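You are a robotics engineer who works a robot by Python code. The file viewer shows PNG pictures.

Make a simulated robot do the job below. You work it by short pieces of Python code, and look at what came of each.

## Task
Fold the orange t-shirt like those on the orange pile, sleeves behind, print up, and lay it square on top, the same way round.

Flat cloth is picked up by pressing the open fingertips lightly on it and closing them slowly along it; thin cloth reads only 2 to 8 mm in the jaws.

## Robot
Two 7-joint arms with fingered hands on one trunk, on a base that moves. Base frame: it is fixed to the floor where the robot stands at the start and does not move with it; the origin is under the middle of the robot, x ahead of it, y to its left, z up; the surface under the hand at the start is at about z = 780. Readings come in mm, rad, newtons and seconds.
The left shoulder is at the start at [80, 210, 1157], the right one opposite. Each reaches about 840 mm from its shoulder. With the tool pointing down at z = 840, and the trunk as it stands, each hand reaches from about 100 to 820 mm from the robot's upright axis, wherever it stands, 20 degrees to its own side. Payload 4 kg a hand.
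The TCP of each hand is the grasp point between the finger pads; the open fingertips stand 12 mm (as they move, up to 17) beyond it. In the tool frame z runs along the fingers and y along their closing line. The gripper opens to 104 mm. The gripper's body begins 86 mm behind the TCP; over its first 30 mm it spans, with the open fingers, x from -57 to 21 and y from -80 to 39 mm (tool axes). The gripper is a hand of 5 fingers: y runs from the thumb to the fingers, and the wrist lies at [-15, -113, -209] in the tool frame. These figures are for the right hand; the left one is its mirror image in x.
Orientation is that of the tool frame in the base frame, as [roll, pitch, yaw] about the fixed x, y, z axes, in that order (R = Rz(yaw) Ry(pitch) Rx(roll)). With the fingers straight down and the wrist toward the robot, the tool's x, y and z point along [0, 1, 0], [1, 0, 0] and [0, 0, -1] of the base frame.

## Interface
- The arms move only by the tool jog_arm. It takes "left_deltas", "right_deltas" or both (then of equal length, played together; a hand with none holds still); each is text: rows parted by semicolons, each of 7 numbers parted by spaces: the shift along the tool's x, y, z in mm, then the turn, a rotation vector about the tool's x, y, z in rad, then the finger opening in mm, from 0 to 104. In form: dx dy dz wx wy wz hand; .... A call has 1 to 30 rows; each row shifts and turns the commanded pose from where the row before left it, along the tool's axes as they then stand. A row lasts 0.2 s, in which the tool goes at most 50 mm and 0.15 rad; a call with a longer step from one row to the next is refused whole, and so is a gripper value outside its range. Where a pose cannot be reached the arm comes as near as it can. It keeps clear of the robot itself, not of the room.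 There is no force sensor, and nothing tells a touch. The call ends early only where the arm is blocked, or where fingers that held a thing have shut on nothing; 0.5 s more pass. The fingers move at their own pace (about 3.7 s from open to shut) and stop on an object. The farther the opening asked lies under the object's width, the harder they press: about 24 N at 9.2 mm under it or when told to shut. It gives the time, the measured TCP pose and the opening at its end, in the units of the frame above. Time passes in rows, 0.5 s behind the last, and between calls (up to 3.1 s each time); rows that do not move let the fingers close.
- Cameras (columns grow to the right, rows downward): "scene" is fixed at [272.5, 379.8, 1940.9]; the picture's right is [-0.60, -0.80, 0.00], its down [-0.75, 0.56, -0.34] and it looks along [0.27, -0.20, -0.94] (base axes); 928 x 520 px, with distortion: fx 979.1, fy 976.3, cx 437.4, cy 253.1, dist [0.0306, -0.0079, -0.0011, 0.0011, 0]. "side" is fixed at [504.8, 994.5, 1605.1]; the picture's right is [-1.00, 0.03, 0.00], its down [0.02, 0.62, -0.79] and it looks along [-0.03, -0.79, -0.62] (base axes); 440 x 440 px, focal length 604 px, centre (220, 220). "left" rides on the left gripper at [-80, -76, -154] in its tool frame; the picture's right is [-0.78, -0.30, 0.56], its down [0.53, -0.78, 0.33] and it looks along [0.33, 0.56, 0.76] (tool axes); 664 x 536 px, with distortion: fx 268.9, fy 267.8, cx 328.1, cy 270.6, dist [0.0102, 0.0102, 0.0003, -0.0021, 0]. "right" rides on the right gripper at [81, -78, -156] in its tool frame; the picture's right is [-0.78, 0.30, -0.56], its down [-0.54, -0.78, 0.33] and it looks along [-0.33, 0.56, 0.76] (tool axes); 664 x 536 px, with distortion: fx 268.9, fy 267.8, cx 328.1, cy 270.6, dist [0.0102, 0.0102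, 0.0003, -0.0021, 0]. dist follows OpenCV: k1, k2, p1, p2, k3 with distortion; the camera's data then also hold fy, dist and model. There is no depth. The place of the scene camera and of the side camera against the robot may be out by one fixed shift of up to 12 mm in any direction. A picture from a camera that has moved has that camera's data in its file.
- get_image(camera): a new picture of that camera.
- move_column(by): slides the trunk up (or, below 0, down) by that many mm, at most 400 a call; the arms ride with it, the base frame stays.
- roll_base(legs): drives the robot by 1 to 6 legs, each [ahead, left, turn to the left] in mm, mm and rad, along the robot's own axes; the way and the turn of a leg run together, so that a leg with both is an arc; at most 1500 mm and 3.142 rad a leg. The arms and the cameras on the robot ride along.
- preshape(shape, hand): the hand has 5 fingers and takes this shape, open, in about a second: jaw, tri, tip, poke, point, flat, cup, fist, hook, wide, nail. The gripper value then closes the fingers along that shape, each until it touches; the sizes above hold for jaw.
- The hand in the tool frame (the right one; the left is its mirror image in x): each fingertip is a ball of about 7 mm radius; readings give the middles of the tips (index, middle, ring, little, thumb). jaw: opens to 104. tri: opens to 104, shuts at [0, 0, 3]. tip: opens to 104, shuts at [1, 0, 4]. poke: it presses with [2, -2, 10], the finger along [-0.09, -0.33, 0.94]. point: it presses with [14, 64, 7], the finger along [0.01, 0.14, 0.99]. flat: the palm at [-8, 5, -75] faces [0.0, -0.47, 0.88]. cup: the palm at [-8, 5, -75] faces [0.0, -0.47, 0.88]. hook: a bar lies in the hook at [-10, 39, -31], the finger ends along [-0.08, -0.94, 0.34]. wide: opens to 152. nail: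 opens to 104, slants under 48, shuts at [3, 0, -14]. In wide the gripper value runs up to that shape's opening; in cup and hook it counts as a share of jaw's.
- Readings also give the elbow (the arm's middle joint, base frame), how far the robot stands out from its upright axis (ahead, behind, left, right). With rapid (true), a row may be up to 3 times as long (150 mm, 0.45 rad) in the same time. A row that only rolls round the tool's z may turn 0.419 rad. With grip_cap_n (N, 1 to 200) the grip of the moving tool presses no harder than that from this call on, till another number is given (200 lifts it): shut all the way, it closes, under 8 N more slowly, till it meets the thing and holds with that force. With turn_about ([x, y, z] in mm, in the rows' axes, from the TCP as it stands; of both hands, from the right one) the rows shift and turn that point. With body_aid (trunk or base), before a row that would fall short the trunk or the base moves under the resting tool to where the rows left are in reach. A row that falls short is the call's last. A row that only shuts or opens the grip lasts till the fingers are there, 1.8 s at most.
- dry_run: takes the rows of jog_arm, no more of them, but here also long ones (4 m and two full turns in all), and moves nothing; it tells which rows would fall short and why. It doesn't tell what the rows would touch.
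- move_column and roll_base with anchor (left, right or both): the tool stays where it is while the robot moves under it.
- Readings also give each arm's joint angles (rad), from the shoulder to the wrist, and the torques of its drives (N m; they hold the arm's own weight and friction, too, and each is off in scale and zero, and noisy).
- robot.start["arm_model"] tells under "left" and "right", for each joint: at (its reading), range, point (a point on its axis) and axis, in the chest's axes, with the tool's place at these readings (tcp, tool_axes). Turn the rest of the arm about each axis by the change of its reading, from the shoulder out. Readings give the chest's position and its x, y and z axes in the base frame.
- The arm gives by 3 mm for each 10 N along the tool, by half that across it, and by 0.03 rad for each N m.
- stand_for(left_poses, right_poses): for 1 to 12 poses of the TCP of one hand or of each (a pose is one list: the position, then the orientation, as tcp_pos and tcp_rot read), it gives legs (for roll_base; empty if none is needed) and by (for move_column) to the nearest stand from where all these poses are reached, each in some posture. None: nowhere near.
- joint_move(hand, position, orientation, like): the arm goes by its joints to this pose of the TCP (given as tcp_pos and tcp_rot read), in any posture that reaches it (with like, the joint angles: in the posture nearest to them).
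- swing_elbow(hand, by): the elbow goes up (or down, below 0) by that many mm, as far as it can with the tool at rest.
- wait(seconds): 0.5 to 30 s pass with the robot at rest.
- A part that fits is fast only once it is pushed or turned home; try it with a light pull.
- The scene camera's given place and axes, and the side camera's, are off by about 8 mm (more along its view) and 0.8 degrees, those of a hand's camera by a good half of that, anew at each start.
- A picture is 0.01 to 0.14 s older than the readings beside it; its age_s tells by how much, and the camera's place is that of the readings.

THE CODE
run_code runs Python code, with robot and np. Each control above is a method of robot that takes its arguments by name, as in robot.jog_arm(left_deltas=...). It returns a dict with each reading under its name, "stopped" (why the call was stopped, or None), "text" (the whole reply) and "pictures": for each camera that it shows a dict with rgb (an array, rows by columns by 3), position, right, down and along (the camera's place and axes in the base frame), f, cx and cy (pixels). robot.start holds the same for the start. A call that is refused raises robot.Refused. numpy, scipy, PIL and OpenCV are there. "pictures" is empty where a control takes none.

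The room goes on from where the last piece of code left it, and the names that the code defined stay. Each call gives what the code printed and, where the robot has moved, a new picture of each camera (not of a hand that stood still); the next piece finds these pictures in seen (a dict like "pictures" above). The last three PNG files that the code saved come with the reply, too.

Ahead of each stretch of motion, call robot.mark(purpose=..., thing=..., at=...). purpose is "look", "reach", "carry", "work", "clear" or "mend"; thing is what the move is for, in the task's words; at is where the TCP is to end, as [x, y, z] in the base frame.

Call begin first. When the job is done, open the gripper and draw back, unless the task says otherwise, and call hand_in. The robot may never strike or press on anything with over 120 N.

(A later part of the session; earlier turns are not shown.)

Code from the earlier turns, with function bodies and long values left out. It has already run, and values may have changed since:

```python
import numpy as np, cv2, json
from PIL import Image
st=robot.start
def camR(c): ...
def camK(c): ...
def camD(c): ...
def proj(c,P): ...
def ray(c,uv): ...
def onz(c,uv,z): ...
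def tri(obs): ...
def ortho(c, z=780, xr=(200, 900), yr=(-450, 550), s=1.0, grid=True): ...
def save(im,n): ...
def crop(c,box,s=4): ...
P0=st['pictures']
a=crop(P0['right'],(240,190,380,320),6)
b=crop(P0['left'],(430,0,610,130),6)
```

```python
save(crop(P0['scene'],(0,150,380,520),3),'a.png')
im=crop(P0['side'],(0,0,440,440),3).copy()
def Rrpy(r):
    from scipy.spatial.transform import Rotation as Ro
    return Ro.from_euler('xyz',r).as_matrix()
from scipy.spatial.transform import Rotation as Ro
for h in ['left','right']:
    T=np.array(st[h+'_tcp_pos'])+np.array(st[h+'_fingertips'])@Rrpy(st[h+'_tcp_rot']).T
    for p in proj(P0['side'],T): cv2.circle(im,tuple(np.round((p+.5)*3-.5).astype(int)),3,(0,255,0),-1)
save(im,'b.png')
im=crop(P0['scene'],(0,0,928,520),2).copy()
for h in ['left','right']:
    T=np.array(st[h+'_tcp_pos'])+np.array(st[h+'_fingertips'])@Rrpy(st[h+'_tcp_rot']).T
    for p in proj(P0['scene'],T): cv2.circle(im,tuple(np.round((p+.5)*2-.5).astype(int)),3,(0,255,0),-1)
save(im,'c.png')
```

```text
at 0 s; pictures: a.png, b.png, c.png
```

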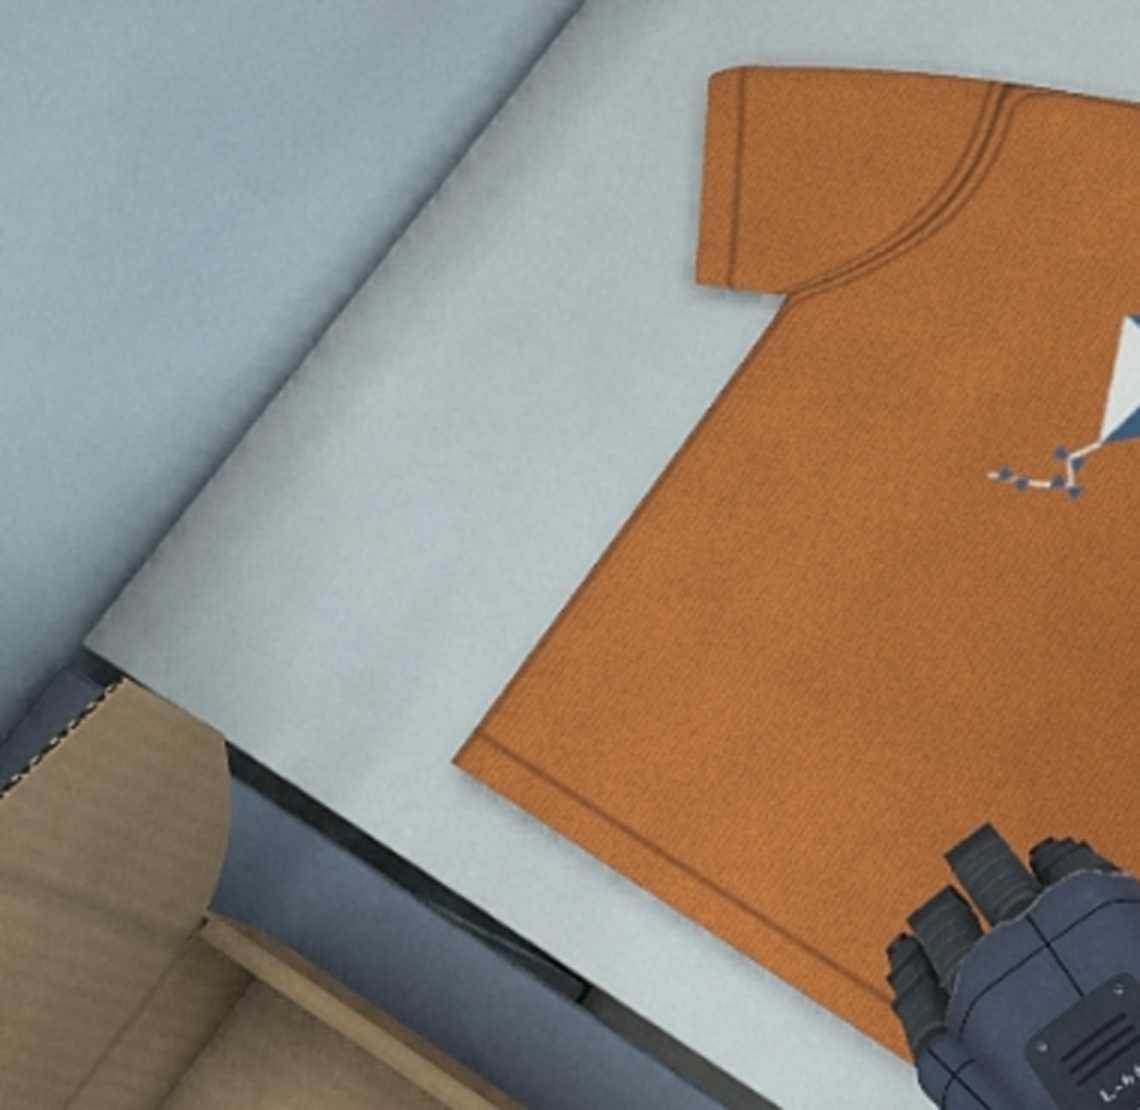

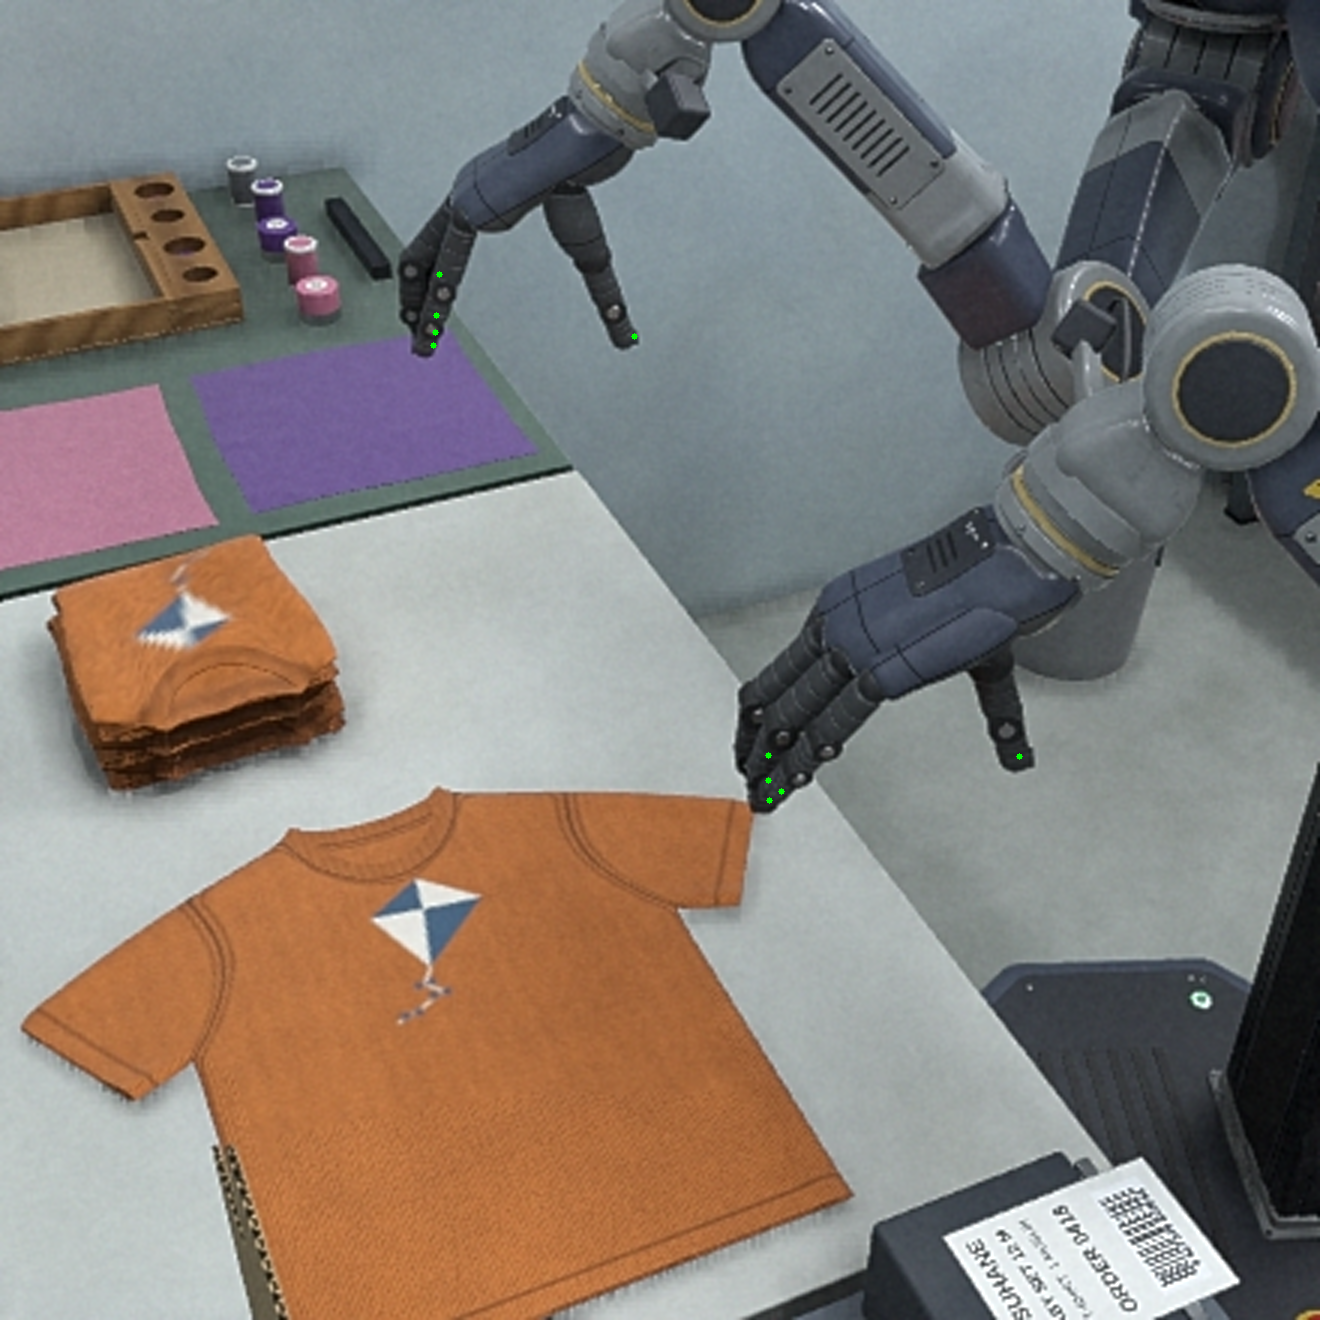

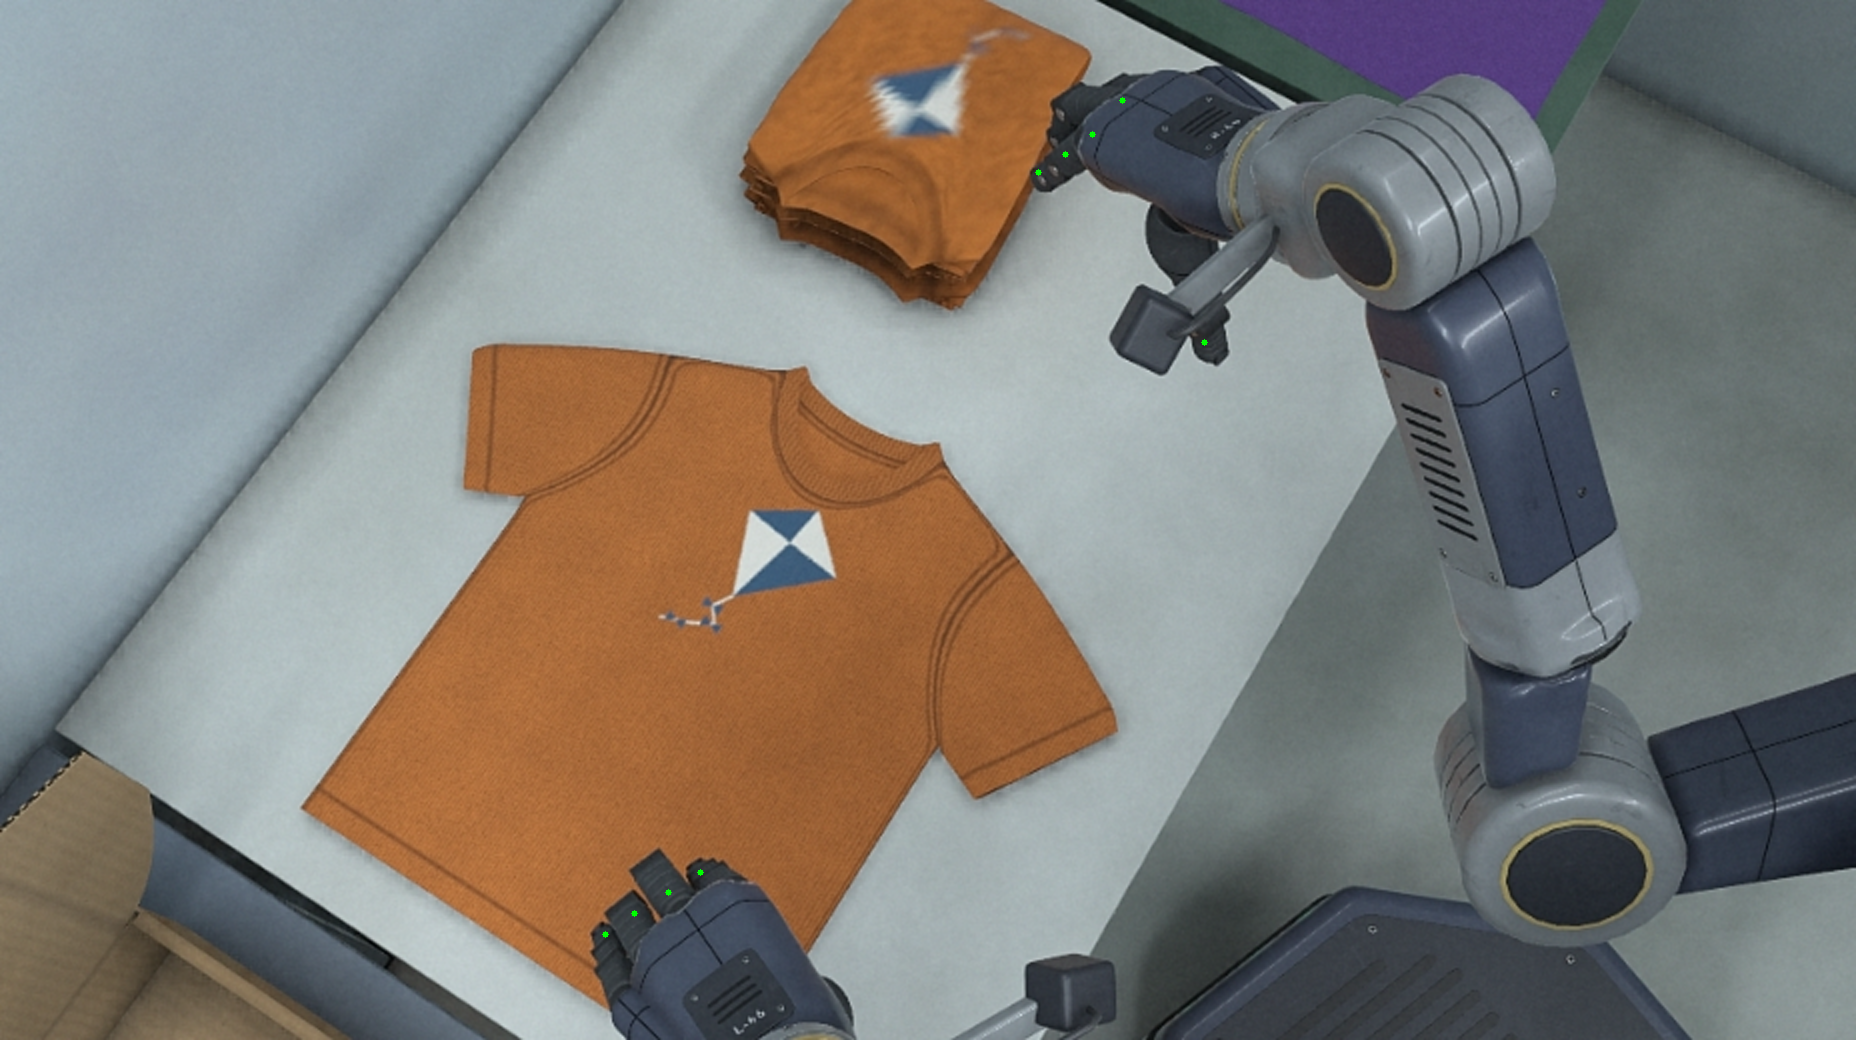

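```python
from scipy.optimize import least_squares
def cp(p,box,s): return ((p[0]+.5)/s-.5+box[0],(p[1]+.5)/s-.5+box[1])
obs={}
def add(cam,box,s,d):
    for k,p in d.items(): obs.setdefault(k,{})[cam]=cp(p,box,s)
add('scene',(320,160),4,dict(kc=(301,445),kt=(357,382),kf=(221,381),kn=(391,516),kb=(189,550),cf=(331,93),cn=(598,246),sn=(955,822),snl=(673,957),an=(599,856),te=(38,594)))
add('scene',(0,150),3,dict(sfl=(696,283),af=(787,294),hf=(453,762),sf=(709,77),Tfl=(83,643)))
add('left',(290,110),4,dict(kc=(633,299),kt=(682,250),kf=(583,267),kn=(700,335),kb=(545,375),cf=(685,77),cn=(902,122),sn=(1293,532),snl=(929,649),an=(857,568),te=(444,411),sfl=(256,300),af=(314,301),hn=(447,1028),sf=(287,165)))
add('right',(0,120),3,dict(kc=(415,435),kt=(476,453),kf=(442,380),kn=(382,503),kb=(299,393),cf=(654,388),cn=(626,549),sn=(253,985),an=(108,745),te=(218,313),sfl=(331,74),af=(350,144),sf=(523,78)))
add('side',(0,0),3,dict(kc=(424,909),kt=(417,879),kf=(371,919),kn=(482,896),kb=(429,965),cf=(290,828),cn=(440,787),snl=(740,906),an=(678,909),te=(397,1023),sfl=(134,1101),af=(194,1063),hn=(853,1195),sf=(21,1028),Tnr=(577,471)))
add('right',(0,0),1,dict(Tnr=(371.5,446)))
# pile
add('scene',(350,0),5,dict(Pk=(545,280),Pcn=(535,672),Pcf=(207,516),Pbn=(510,755),Pbf=(201,597),Pen=(975,135),Psf=(122,362)))
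add('side',(0,160),7,dict(Pk=(438,345),Pcn=(708,497),Pcf=(388,585),Pen=(605,130),Pef=(128,262),Psf=(215,562)))
add('right',(240,190),6,dict(Pk=(452,368),Pcn=(160,462),Pcf=(163,183),Pbn=(94,492),Pbf=(110,235),Pen=(680,622),Psf=(250,95),Pef=(630,235)))
add('left',(430,0),6,dict(Pk=(510,88),Pcn=(457,427),Pcf=(142,422),Pbn=(440,572),Pbf=(158,548),Psf=(82,340)))
flat=[k for k in obs if k[0] not in 'PT']
def tips(r,h): return np.array(r[h+'_tcp_pos'])+np.array(r[h+'_fingertips'])@Rrpy(r[h+'_tcp_rot']).T
known=[('side',tips(st,'right')[4],cp((625,336),(0,0),3)),('side',tips(st,'right')[0],cp((424,344),(0,0),3)),('side',tips(st,'left')[4],cp((1016,757),(0,0),3)),('side',tips(st,'left')[2],cp((765,799),(0,0),3)),
 ('scene',tips(st,'right')[4],cp((1212,349),(0,0),2)),('scene',tips(st,'right')[0],cp((1046,179),(0,0),2))]
cams=['scene','side','left','right']
def adj(c,p):
    c=dict(c);R=camR(c);R2=Ro.from_rotvec(p[3:6]).as_matrix()@R
    c['position']=np.array(c['position'])+R.T@p[:3];c['right'],c['down'],c['along']=R2;return c
names=list(obs)
X0=[]
for k in names:
    o=obs[k]
    X0.append(tri([(P0[c],uv) for c,uv in o.items()])[0] if len(o)>1 else onz(P0[list(o)[0]],list(o.values())[0],780)[0])
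def res(v):
    C={c:adj(P0[c],v[6*i:6*i+6]) for i,c in enumerate(cams)};zs=v[24];X=v[25:].reshape(-1,3);r=[]
    for k,x in zip(names,X):
        for c,uv in obs[k].items(): r+=list((proj(C[c],x)[0]-uv)/(0.5 if k[0] not in 'PT' else 1.0))
        if k in flat: r.append((x[2]-zs)/(0.3 if k[0]=='k' or k=='te' else 1.5))
        if k[0]=='T': r.append((x[2]-zs+4)/2)
    for c,x,uv in known: r+=list((proj(C[c],x)[0]-uv)/1.0)
    for i,c in enumerate(cams):
        sp,sr=(7,0.01) if i<2 else (3,0.006)
        r+=list(v[6*i:6*i+3]/sp)+list(v[6*i+3:6*i+6]/sr)
    return np.array(r)
sol=least_squares(res,np.r_[np.zeros(24),783,np.ravel(X0)],loss='soft_l1',x_scale='jac')
v=sol.x;np.set_printoptions(precision=3,suppress=True,linewidth=160)
corr={c:v[6*i:6*i+6] for i,c in enumerate(cams)}
print(corr,v[24],np.sqrt(np.mean(res(v)**2)), np.sqrt(np.linalg.inv(sol.jac.T@sol.jac)[24,24]))
LM=dict(zip(names,v[25:].reshape(-1,3)))
for k in names: print(k,LM[k].round(1))
```

```text
{'scene': array([-2.086, -1.892,  2.232, -0.001,  0.002,  0.002]), 'side': array([-3.969,  2.404,  3.082, -0.003, -0.007, -0.002]), 'left': array([  0.343,  -2.165, -10.903,  -0.002,   0.003,   0.006]), 'right': array([ 3.918,  0.221, -0.599,  0.001, -0.   ,  0.   ])} 780.8494709855028 0.4720515914651856 2.3031635238648294
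kc [623.4 189.2 780.8]
kt [629.8 162.7 780.9]
kf [655.6 196.7 780.9]
kn [587.5 180.  780.9]
kb [616.3 237.  780.9]
cf [715.6 111.  779.9]
cn [621.1  74.3 780.6]
sn [408.  101.3 780.9]
snl [425.8 194.8 781.3]
an [464.3 193.9 779.6]
te [632.4 282.3 780.9]
sfl [775.5 333.3 781.4]
af [748.1 305.3 779.4]
hf [661.  519.9 780.8]
sf [852.2 277.2 780.6]
Tfl [792.8 614.3 776.8]
hn [381.  409.3 780.5]
Tnr [ 524.4 -331.9  776.5]
Pk [798.4 -40.8 833.5]
Pcn [711.5  28.1 827.4]
Pcf [795.1  69.1 831.3]
Pbn [711.9  34.6 787.4]
Pbf [795.9  72.1 789.4]
Pen [ 765.6 -157.3  831.8]
Psf [843.7  61.  833.7]
Pef [902.3 -86.4 833.3]
at 0 s; pictures: none, as the robot has not moved
```

```python
TH=np.radians(21.6);EA=np.array([np.cos(TH),np.sin(TH),0]);EB=np.array([-np.sin(TH),np.cos(TH),0]);EZ=np.array([0,0,1.])
RT=np.stack([EA,EB,EZ],1)
def W(p): return np.asarray(p,float)@RT.T
def Tb(p): return np.asarray(p,float)@RT
def cc(pics,n): return adj(pics[n],corr[n])
def orthoT(c,z=782,ar=(340,970),br=(-520,300),s=1.5,grid=True,step=50):
    As=ar[1]-np.arange(int((ar[1]-ar[0])*s))/s;Bs=br[1]-np.arange(int((br[1]-br[0])*s))/s
    A,B=np.meshgrid(As,Bs,indexing='ij')
    uv=proj(c,W(np.stack([A.ravel(),B.ravel(),np.full(A.size,z)],1))).astype(np.float32)
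    im=cv2.remap(np.ascontiguousarray(c['rgb']),uv[:,0].reshape(A.shape),uv[:,1].reshape(A.shape),cv2.INTER_CUBIC)
    if grid:
        ov=im.copy()
        xs=range(int(np.ceil(ar[0]/step))*step,int(ar[1])+1,step);ys=range(int(np.ceil(br[0]/step))*step,int(br[1])+1,step)
        for x in xs:
            r=int(round((ar[1]-x)*s));cv2.line(ov,(0,r),(im.shape[1],r),(0,255,255) if x%100==0 else (255,255,255),1)
        for y in ys:
            r=int(round((br[1]-y)*s));cv2.line(ov,(r,0),(r,im.shape[0]),(0,255,255) if y%100==0 else (255,255,255),1)
        im=cv2.addWeighted(ov,0.3,im,0.7,0)
        for x in xs: cv2.putText(im,str(x),(2,int(round((ar[1]-x)*s))-2),cv2.FONT_HERSHEY_SIMPLEX,0.4,(255,0,0),1)
        for y in ys: cv2.putText(im,str(y),(int(round((br[1]-y)*s))+2,12),cv2.FONT_HERSHEY_SIMPLEX,0.4,(255,0,0),1)
    return im
for k in names: print(k,Tb(LM[k]).round(1))
save(orthoT(cc(P0,'scene')),'a.png')
ims=[orthoT(cc(P0,n),833,(600,860),(-460,-190),2.5,step=20) for n in cams]
save(np.vstack([np.hstack(ims[:2]),np.hstack(ims[2:])]),'b.png')
save(orthoT(cc(P0,'left'),br=(-300,600)),'c.png')
```

```text
kc [649.3 -53.6 780.8]
kt [645.5 -80.6 780.9]
kf [682.  -58.4 780.9]
kn [612.5 -48.9 780.9]
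kb [660.2  -6.5 780.9]
cf [ 706.2 -160.2  779.9]
cn [ 604.9 -159.5  780.6]
sn [416.7 -56.1 780.9]
snl [467.6  24.4 781.3]
an [503.    9.3 779.6]
te [691.9  29.7 780.9]
sfl [843.8  24.4 781.4]
af [808.    8.5 779.4]
hf [806.  240.1 780.8]
sf [894.4 -56.  780.6]
Tfl [963.3 279.3 776.8]
hn [504.9 240.3 780.5]
Tnr [ 365.4 -501.6  776.5]
Pk [ 727.3 -331.8  833.5]
Pcn [ 671.9 -235.8  827.4]
Pcf [ 764.7 -228.5  831.3]
Pbn [ 674.6 -229.9  787.4]
Pbf [ 766.6 -226.   789.4]
Pen [ 653.9 -428.1  831.8]
Psf [ 806.9 -253.9  833.7]
Pef [ 807.1 -412.5  833.3]
at 0 s; pictures: a.png, b.png, c.png
```

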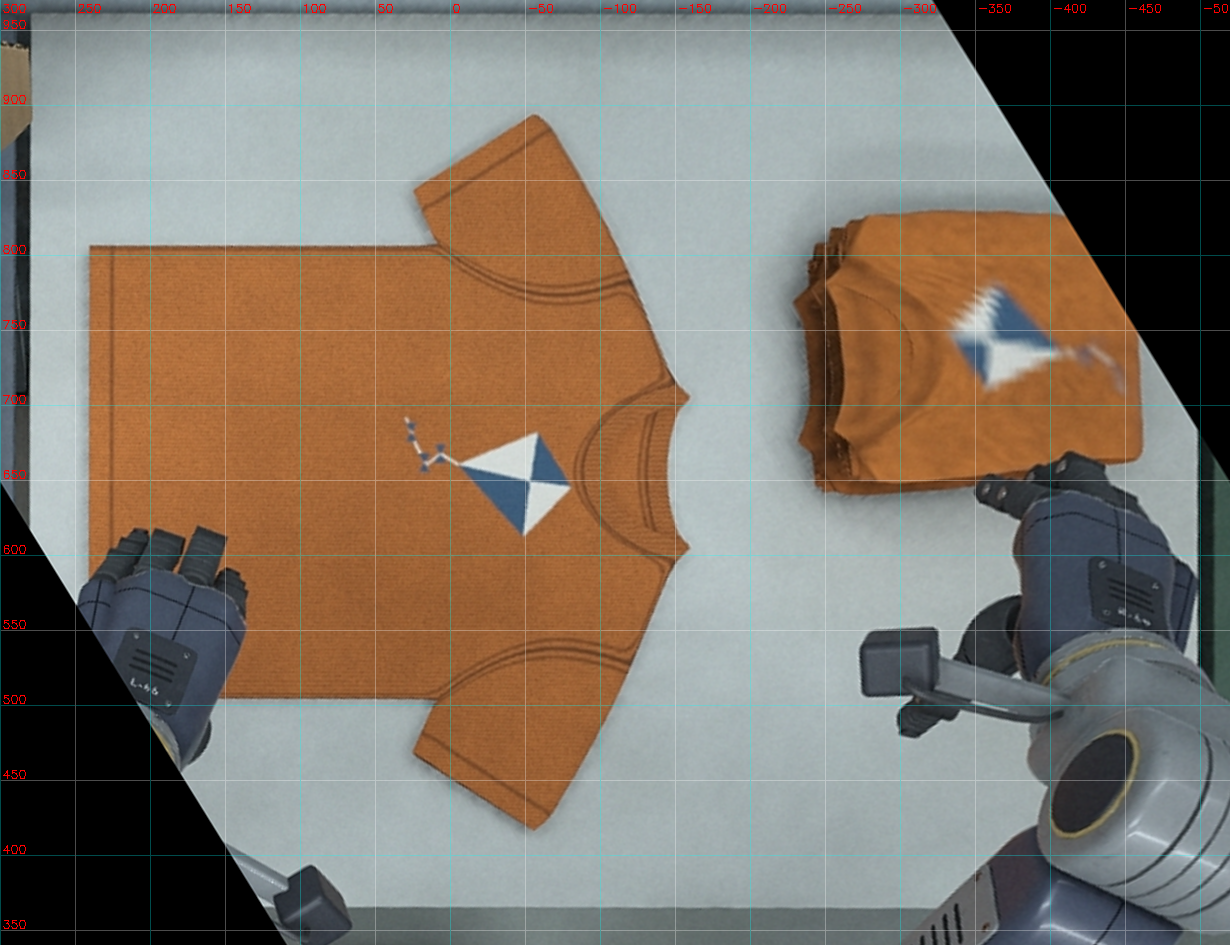

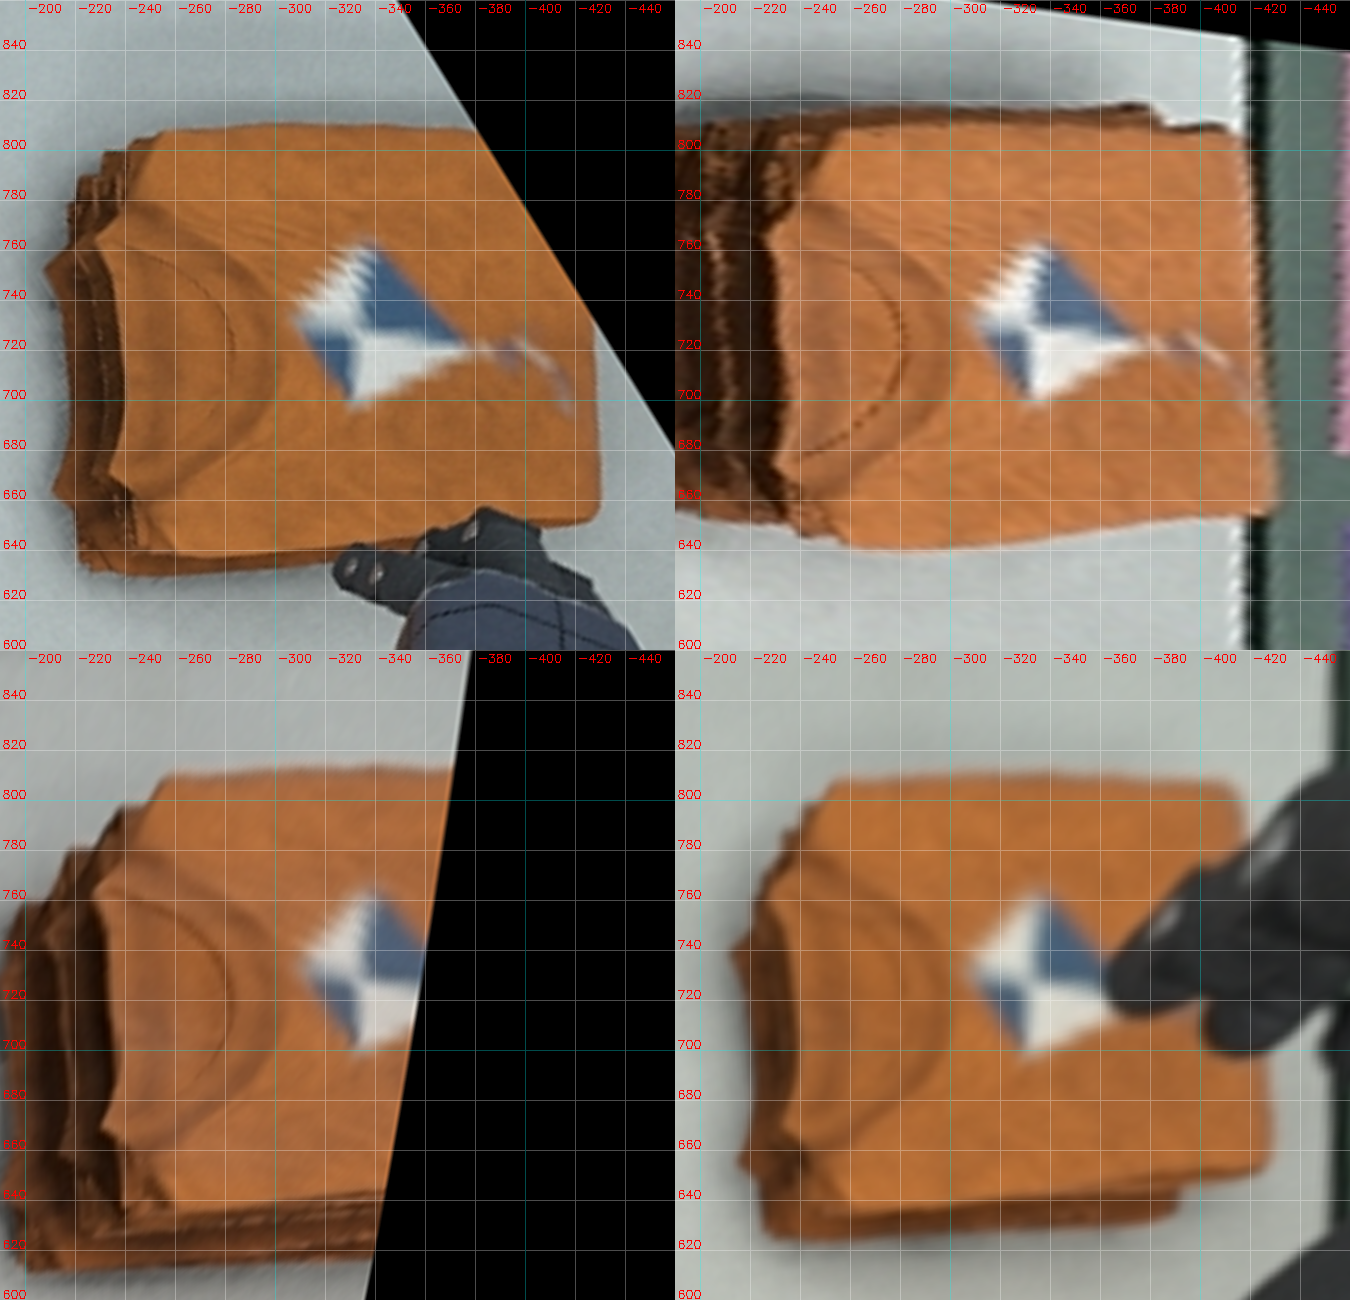

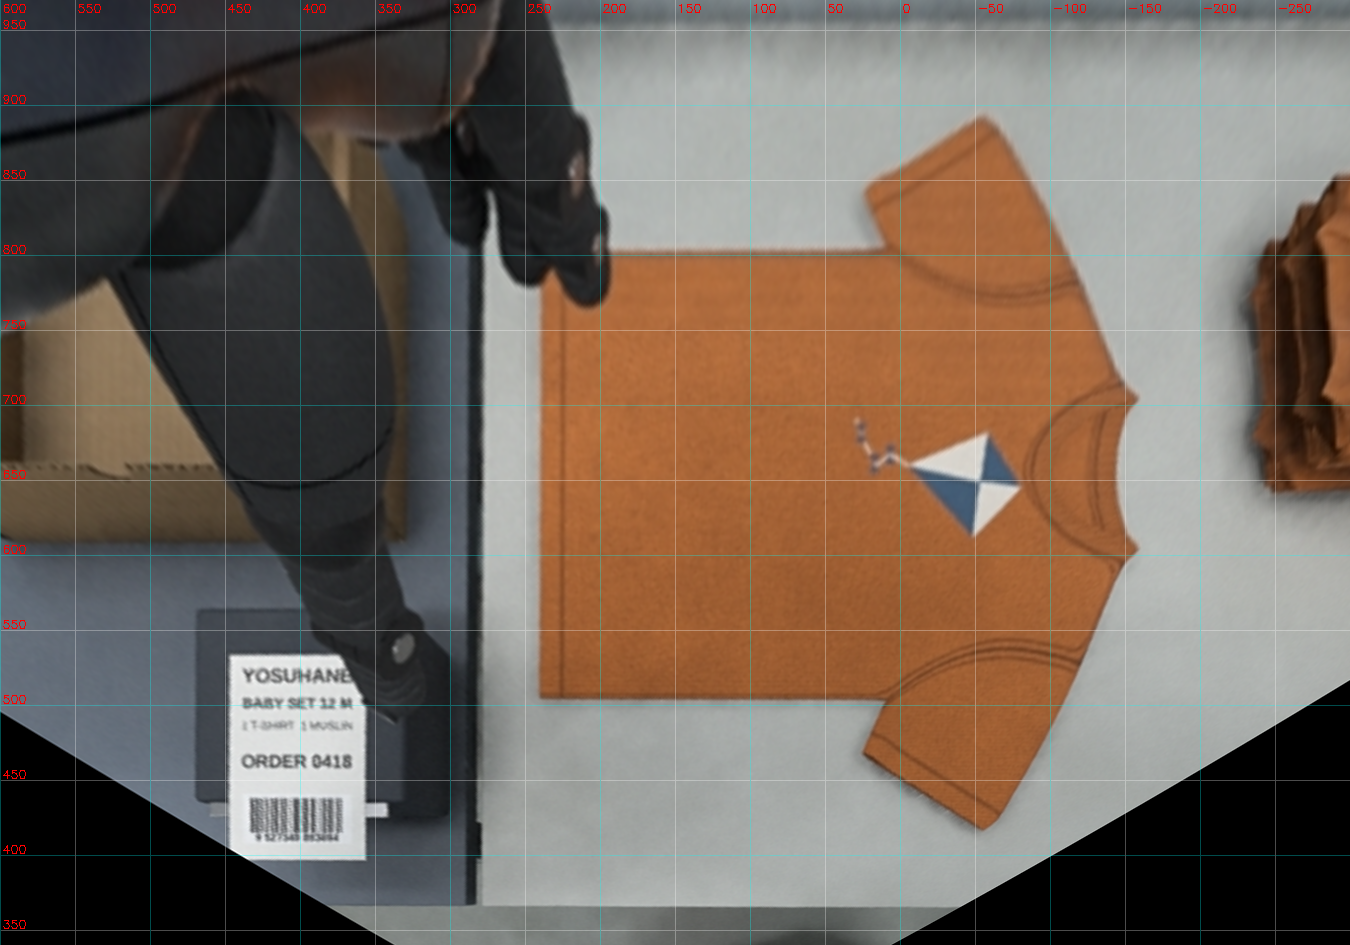

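```python
save(crop(P0['left'],(0,200,480,536),3),'a.png')
save(crop(P0['side'],(240,300,440,440),5),'b.png')
save(crop(P0['scene'],(0,340,260,520),4),'c.png')
for z in (0,100,200,300):
    print(z,onz(cc(P0,'scene'),[(578,512),(662,447),(676,443),(742,454),(800,474),(843,518)],z).round(0)[:,:2].tolist())
```

```text
0 [[251.0, 65.0], [249.0, -146.0], [239.0, -173.0], [146.0, -262.0], [52.0, -325.0], [-56.0, -333.0]]
100 [[252.0, 81.0], [250.0, -119.0], [240.0, -144.0], [153.0, -229.0], [63.0, -289.0], [-39.0, -296.0]]
200 [[254.0, 97.0], [252.0, -92.0], [242.0, -116.0], [160.0, -196.0], [75.0, -253.0], [-22.0, -259.0]]
300 [[255.0, 114.0], [253.0, -65.0], [244.0, -87.0], [166.0, -163.0], [86.0, -216.0], [-5.0, -223.0]]
at 0 s; pictures: a.png, b.png, c.png
```

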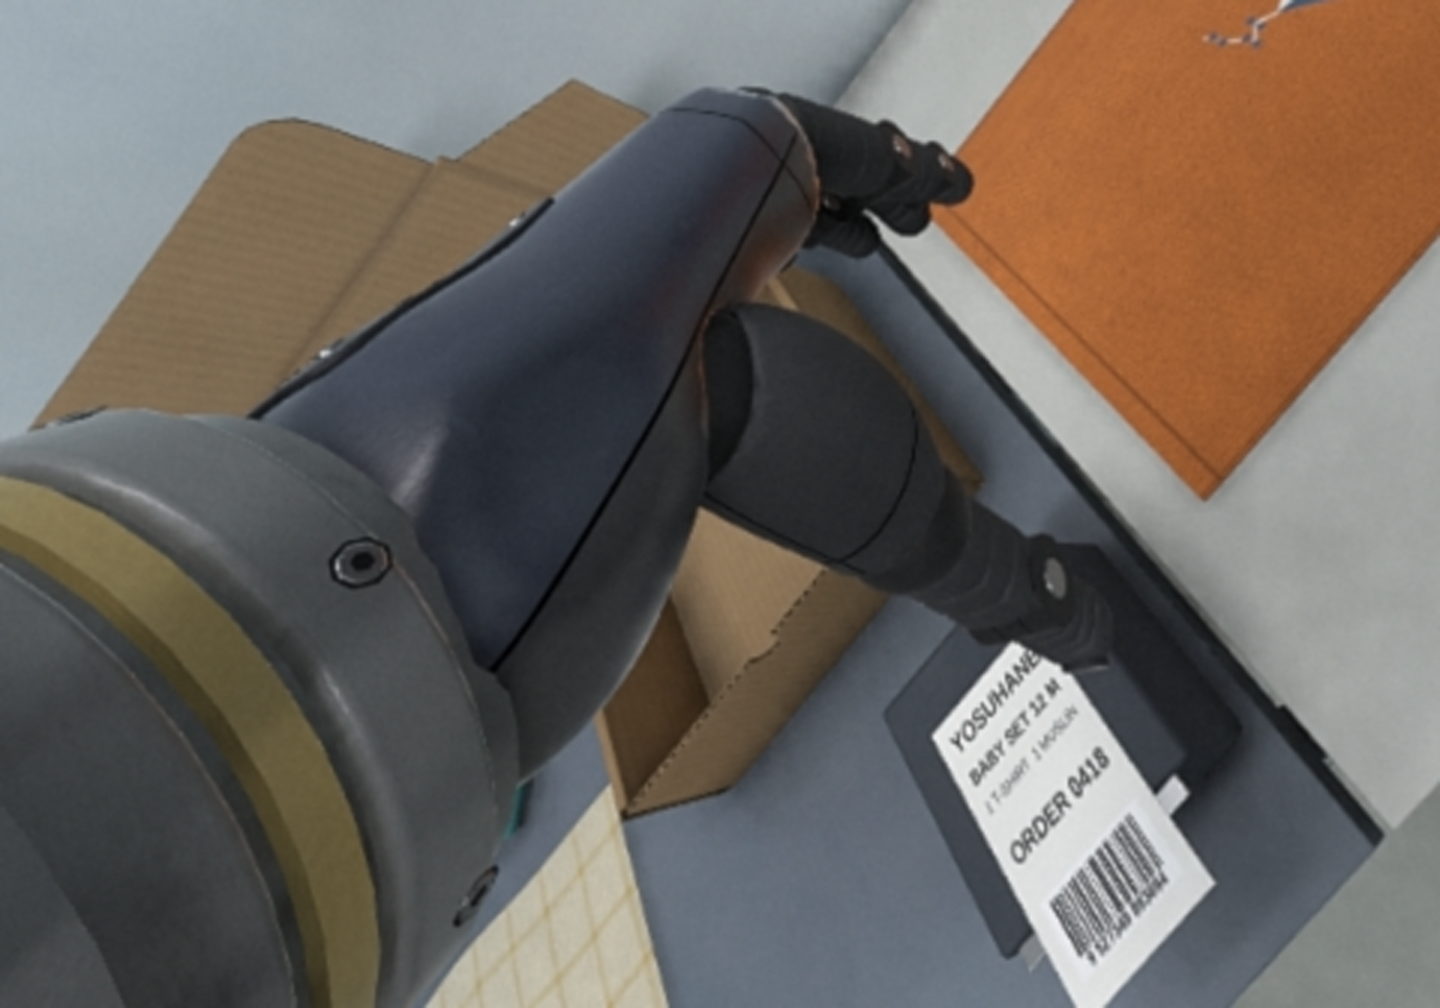

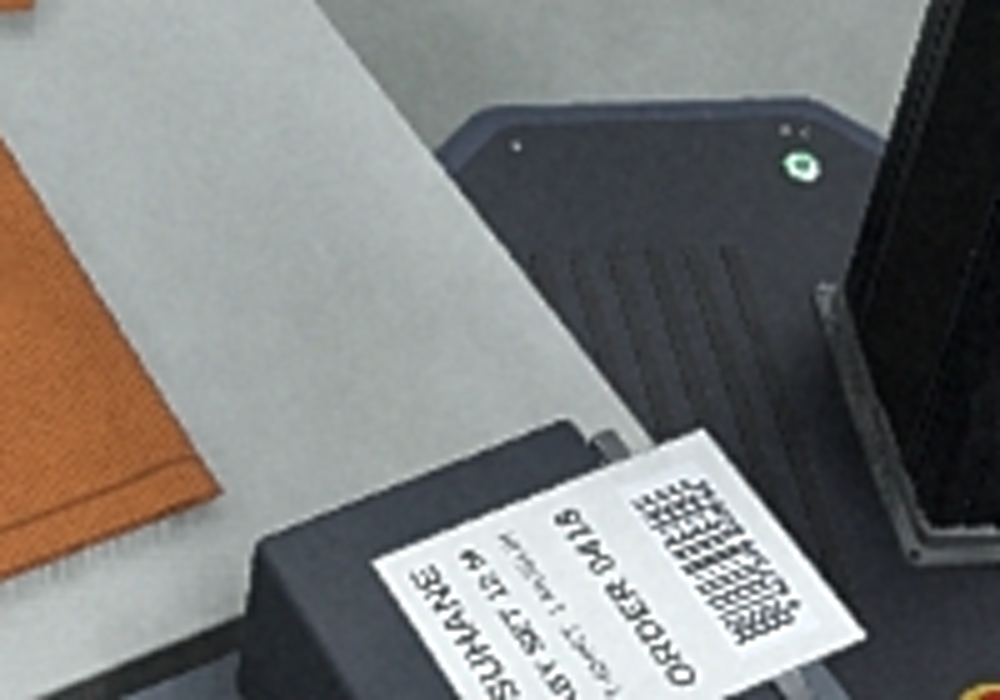

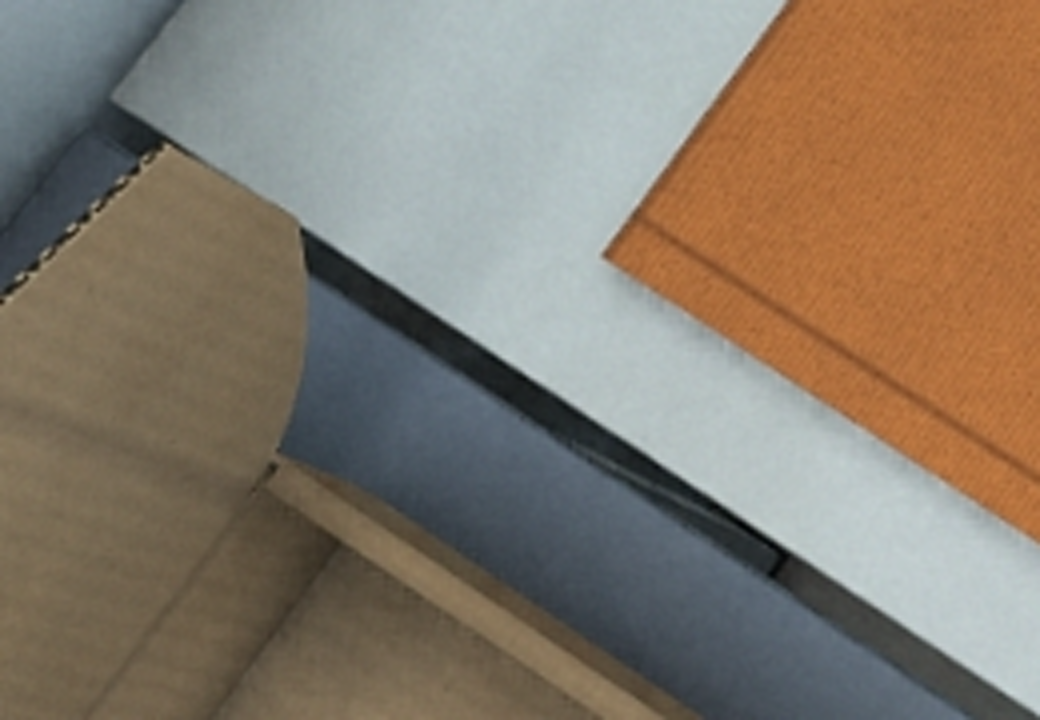

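```python
L_,S_,D_=cc(P0,'left'),cc(P0,'scene'),cc(P0,'side')
print('label',Tb(tri([(L_,cp((1215,883),(0,200),3)),(D_,cp((703,428),(240,300),5))])[0]))
print('printer',Tb(tri([(L_,cp((1185,755),(0,200),3)),(D_,cp((575,422),(240,300),5))])[0]))
p=tri([(L_,cp((573,80),(0,200),3)),(S_,cp((168,146),(0,340),4))]);print('lid',Tb(p[0]),p[1])
p=tri([(D_,cp((225,1148),(0,0),3)),(S_,cp((168,146),(0,340),4))]);print('lid',Tb(p[0]),p[1])
print('box rim',Tb(onz(S_,[cp((275,460),(0,340),4),cp((690,715),(0,340),4)],850)))
AM=st['arm_model']
def fk(h,q):
    m=AM[h];R=np.eye(3);t=np.zeros(3);pts=[]
    for i in range(7):
        ax=np.array(m['axis'][i]);ax=ax/np.linalg.norm(ax);p=np.array(m['point'][i])
        pts.append(R@p+t)
        Ri=Ro.from_rotvec(ax*(q[i]-m['at'][i])).as_matrix()
        t=R@(p-Ri@p)+t;R=R@Ri
    return R@np.array(m['tcp'])+t,R@np.array(m['tool_axes']).T,np.array(pts)
for h in('left','right'):
    p,R,pts=fk(h,st[h+'_joint angles']);print(h,p+np.array(st['chest position']),st[h+'_tcp_pos'])
R0=np.array([[0,1,0],[1,0,0],[0,0,-1.]]).T
def Rz(a): return Ro.from_euler('z',a,degrees=True).as_matrix()
def ori(yaw=0,tilt=0,roll=0):
    # table axes. yaw 0: fingers side toward +a. tilt>0: tips point toward the fingers' side
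    return Rz(yaw)@R0@Ro.from_euler('x',-tilt,degrees=True).as_matrix()@Ro.from_euler('y',roll,degrees=True).as_matrix()
print(ori(0,30))
def ik(h,p,R,stand,q0=None,wreg=1.0):
    # stand: a,b,heading(deg, table axes),chest z
    Rs=Rz(stand[2]);pc=Rs.T@(np.array(p,float)-np.array([stand[0],stand[1],stand[3]]));Rc=Rs.T@R
    m=AM[h];lo,hi=np.array(m['range']).T;q0=np.array(m['at'] if q0 is None else q0)
    mid=(lo+hi)/2;half=(hi-lo)/2
    def f(q):
        pp,RR,_=fk(h,q)
        return np.r_[pp-pc,200*Ro.from_matrix(RR@Rc.T).as_rotvec(),wreg*((q-mid)/half)**3,0.3*wreg*(q-q0)]
    s=least_squares(f,np.clip(q0,lo+1e-3,hi-1e-3),bounds=(lo,hi))
    q=s.x;pts=fk(h,q)[2]@Rs.T+np.array([stand[0],stand[1],stand[3]])
    return q,np.linalg.norm(s.fun[:6]),np.min(np.minimum(q-lo,hi-q)),pts
for stand in [(90,50,0,1157),(110,50,0,1220)]:
  print(stand)
  for h,b in(('left',225),('right',-122)):
    q=None
    for a,z,t in[(737,795,0),(780,1120,0),(780,1120,20),(620,950,20),(450,800,25),(450,800,0),(770,795,0)]:
        q,e,mg,pts=ik(h,(a,b,z),ori(0,t),stand,q);print(h,a,z,t,q.round(2),round(e,1),round(mg,2),pts[3].round(0))
```

```text
label [393.406 322.682 854.085]
printer [426.427 303.759 851.792]
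lid [ 821.597  275.855 1028.273] [0.5, 0.5]
lid [ 817.204  276.523 1032.709] [2.6, 2.6]
box rim [[823.66  332.908 850.   ]
 [685.902 327.734 850.   ]]
left [ 375.05   362.273 1055.214] [376.7, 364.2, 1051.9]
right [ 548.154   20.646 1093.677] [550.2, 23.1, 1091.9]
[[ 0.     0.866  0.5  ]
 [ 1.     0.     0.   ]
 [ 0.     0.5   -0.866]]
(90, 50, 0, 1157)
left 737 795 0 [ 0.54  0.98 -1.25  1.15  0.56 -1.03  0.61] 0.0 0.97 [370. 400. 987.]
left 780 1120 0 [ 0.34  1.66 -0.96  0.87  0.94 -1.5   0.4 ] 0.0 0.5 [ 445.  372. 1174.]
left 780 1120 20 [ 0.51  1.47 -0.97  1.31  0.7  -1.3   0.6 ] 0.0 0.7 [ 420.  417. 1117.]
left 620 950 20 [ 0.95  0.93 -1.37  2.04  0.29 -1.32  0.84] 0.0 0.52 [290. 463. 975.]
left 450 800 25 [ 1.36  1.04 -2.57  2.22 -0.56 -1.23  1.67] 16.8 0.0 [ 212.  522. 1021.]
left 450 800 0 [ 1.22  1.15 -2.2   2.24  0.21 -1.23  1.39] 0.0 0.33 [ 249.  525. 1047.]
left 770 795 0 [ 0.47  1.15 -1.42  0.97  0.77 -0.9   0.65] 0.0 0.93 [ 402.  398. 1033.]
right 737 795 0 [-0.57  0.88  1.03  1.15 -0.5  -1.07 -0.38] 0.0 0.94 [348. -27. 958.]
right 780 1120 0 [-0.4   1.64  0.88  0.86 -0.92 -1.51 -0.31] 0.0 0.5 [ 438.  -31. 1165.]
right 780 1120 20 [-0.58  1.44  0.92  1.31 -0.73 -1.28 -0.5 ] 0.0 0.72 [ 406.   14. 1107.]
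right 620 950 20 [-1.05  0.77  1.23  2.04 -0.34 -1.29 -0.56] 0.0 0.52 [254.  24. 937.]
right 450 800 25 [-1.85  1.04  2.57  2.22  0.56 -0.79 -1.42] 15.5 0.0 [  84.   92. 1019.]
right 450 800 0 [-1.37  1.27  2.23  2.24 -0.25 -1.04 -1.33] 0.0 0.33 [ 209.  126. 1081.]
right 770 795 0 [-0.55  1.16  1.45  0.97 -0.84 -0.86 -0.55] 0.0 0.93 [ 391.   -1. 1036.]
(110, 50, 0, 1220)
left 737 795 0 [ 0.56  0.83 -1.24  1.12  0.43 -0.93  0.6 ] 0.0 1.08 [ 362.  389. 1014.]
left 780 1120 0 [ 0.45  1.53 -1.07  1.1   0.95 -1.44  0.52] 0.0 0.57 [ 450.  404. 1200.]
left 780 1120 20 [ 0.6   1.35 -1.1   1.47  0.63 -1.23  0.71] 0.0 0.77 [ 417.  438. 1147.]
left 620 950 20 [ 0.86  0.23 -1.03  2.04 -0.02 -1.19  0.26] 0.0 0.52 [214. 314. 926.]
left 450 800 25 [ 0.09 -0.76 -0.1   2.01 -0.12 -0.17  0.05] 0.0 0.39 [ -33.  241. 1017.]
left 450 800 0 [ 0.07 -0.45 -0.12  2.12 -0.08 -1.03  0.05] 0.0 0.45 [ 40. 251. 959.]
left 770 795 0 [ 0.    0.67 -0.08  0.94  0.01 -0.96  0.08] 0.0 0.91 [358. 260. 973.]
right 737 795 0 [-0.58  0.73  1.    1.12 -0.39 -0.95 -0.35] 0.0 1.06 [338. -43. 989.]
right 780 1120 0 [-0.52  1.5   0.99  1.09 -0.93 -1.45 -0.42] 0.0 0.56 [ 439.   -1. 1188.]
right 780 1120 20 [-0.69  1.31  1.05  1.47 -0.67 -1.21 -0.59] 0.0 0.8 [ 400.   33. 1135.]
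right 620 950 20 [-0.89  0.2   0.87  2.04 -0.12 -1.17 -0.06] 0.0 0.52 [ 205. -116.  923.]
right 450 800 25 [ 0.06 -0.76 -0.12  2.01 -0.35 -0.18  0.28] 0.0 0.39 [ -32. -151. 1015.]
right 450 800 0 [ 0.   -0.44 -0.11  2.12 -0.11 -1.04  0.11] 0.0 0.45 [  42. -163.  957.]
right 770 795 0 [-0.02  0.67 -0.07  0.94 -0.01 -0.97  0.09] 0.0 0.91 [ 358. -160.  973.]
at 0 s; pictures: none, as the robot has not moved
```

```python
def leg_to(r,a,b,hd):
    x,y,h=r['robot x, y, heading'];t=W((a,b,0))[:2];th=TH+np.radians(hd)-h
    m=h+th/2;d=t-np.array([x,y]);k=np.sinc(th/2/np.pi)
    return [float((np.cos(m)*d[0]+np.sin(m)*d[1])/k),float((-np.sin(m)*d[0]+np.cos(m)*d[1])/k),float(th)]
def pose(r,h): return Tb(r[h+'_tcp_pos']),RT.T@Rrpy(r[h+'_tcp_rot'])
def show(r):
    print('t',r['clock'],'stopped',r['stopped'],'base',Tb(list(r['robot x, y, heading'][:2])+[0])[:2].round(1),round(np.degrees(r['robot x, y, heading'][2]-TH),1),'chest z',r['chest position'][2])
    for h in('left','right'):
        p,R=pose(r,h);s=''
        if h in CMD: s=' err %s %s'%((p-CMD[h][0]).round(1),np.degrees(Ro.from_matrix(R@CMD[h][1].T).as_rotvec()).round(1))
        print(h,p.round(1),'w',r[h+'_grip_width'],s,'elbow',Tb(r[h+'_elbow']).round(0))
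        print('   q',r[h+'_joint angles'],'tau',r[h+'_joint torques'])
        print('   tips',r[h+'_fingertips'],'z',(p+np.array(r[h+'_fingertips'])@R.T)[:,2].round(1))
CMD={}
leg=leg_to(st,75,45,0);print(leg)
robot.mark(purpose='reach',thing='orange t-shirt',at=W((737,225,795)).tolist())
r=robot.roll_base(legs=[leg]);show(r);print(r['text'])
```

```text
[66.58850446574985, 55.41959484340877, 0.3759911184307752]
t 2.0 stopped None base [74.3 42. ] -0.1 chest z 1157.0
left [ 452.2  405.9 1051.4] w 103.7  elbow [ 140.  538. 1069.]
   q [1.569, 1.314, -0.897, 2.082, 1.4, -1.682, 0.347] tau [-0.24, 7.35, 5.1, -0.07, -0.15, 0.64, 0.05]
   tips [[-6.0, 57.8, 3.2], [10.6, 59.2, 3.7], [28.1, 60.0, 0.1], [43.1, 56.6, -19.2], [-0.2, -58.7, 1.9]] z [1048.  1047.4 1050.9 1070.2 1049.7]
right [ 625.3   64.6 1091.5] w 103.7  elbow [ 304.   82. 1084.]
   q [-0.988, 1.377, 0.688, 1.367, -1.025, -1.705, -0.054] tau [0.62, 13.82, -3.71, 2.28, 0.09, 0.52, 0.12]
   tips [[6.1, 59.0, 2.6], [-11.4, 59.2, 3.7], [-27.6, 59.0, 0.5], [-42.3, 57.1, -19.2], [-0.5, -60.2, 1.9]] z [1088.8 1087.7 1091.  1110.7 1089.7]
clock: 2.0
left_tcp_pos: [271.0, 543.8, 1051.4]
left_tcp_rot: [-3.138, 0.005, 1.946]
left_grip_width: 103.7
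left_shape: jaw
left_fingertips: [[-6.0, 57.8, 3.2], [10.6, 59.2, 3.7], [28.1, 60.0, 0.1], [43.1, 56.6, -19.2], [-0.2, -58.7, 1.9]]
left_joint angles: [1.569, 1.314, -0.897, 2.082, 1.4, -1.682, 0.347]
left_joint torques: [-0.24, 7.35, 5.1, -0.07, -0.15, 0.64, 0.05]
left_elbow: [-68.0, 552.0, 1069.0]
right_tcp_pos: [557.6, 290.3, 1091.5]
right_tcp_rot: [-3.14, 0.003, 1.944]
right_grip_width: 103.7
right_shape: jaw
right_fingertips: [[6.1, 59.0, 2.6], [-11.4, 59.2, 3.7], [-27.6, 59.0, 0.5], [-42.3, 57.1, -19.2], [-0.5, -60.2, 1.9]]
right_joint angles: [-0.988, 1.377, 0.688, 1.367, -1.025, -1.705, -0.054]
right_joint torques: [0.62, 13.82, -3.71, 2.28, 0.09, 0.52, 0.12]
right_elbow: [253.0, 188.0, 1084.0]
trunk travel left (down, up): [-532.0, 308.0]
robot x, y, heading: [53.6, 66.4, 0.376]
stands out: [630.0, 270.0, 570.0, 300.0]
chest position: [55.7, 69.5, 1157.0]
chest axes: [[0.9301, 0.3672, -0.0024], [-0.3672, 0.9301, -0.0025], [0.0013, 0.0032, 1.0]]
at 2 s; pictures: scene, right, left, side
```

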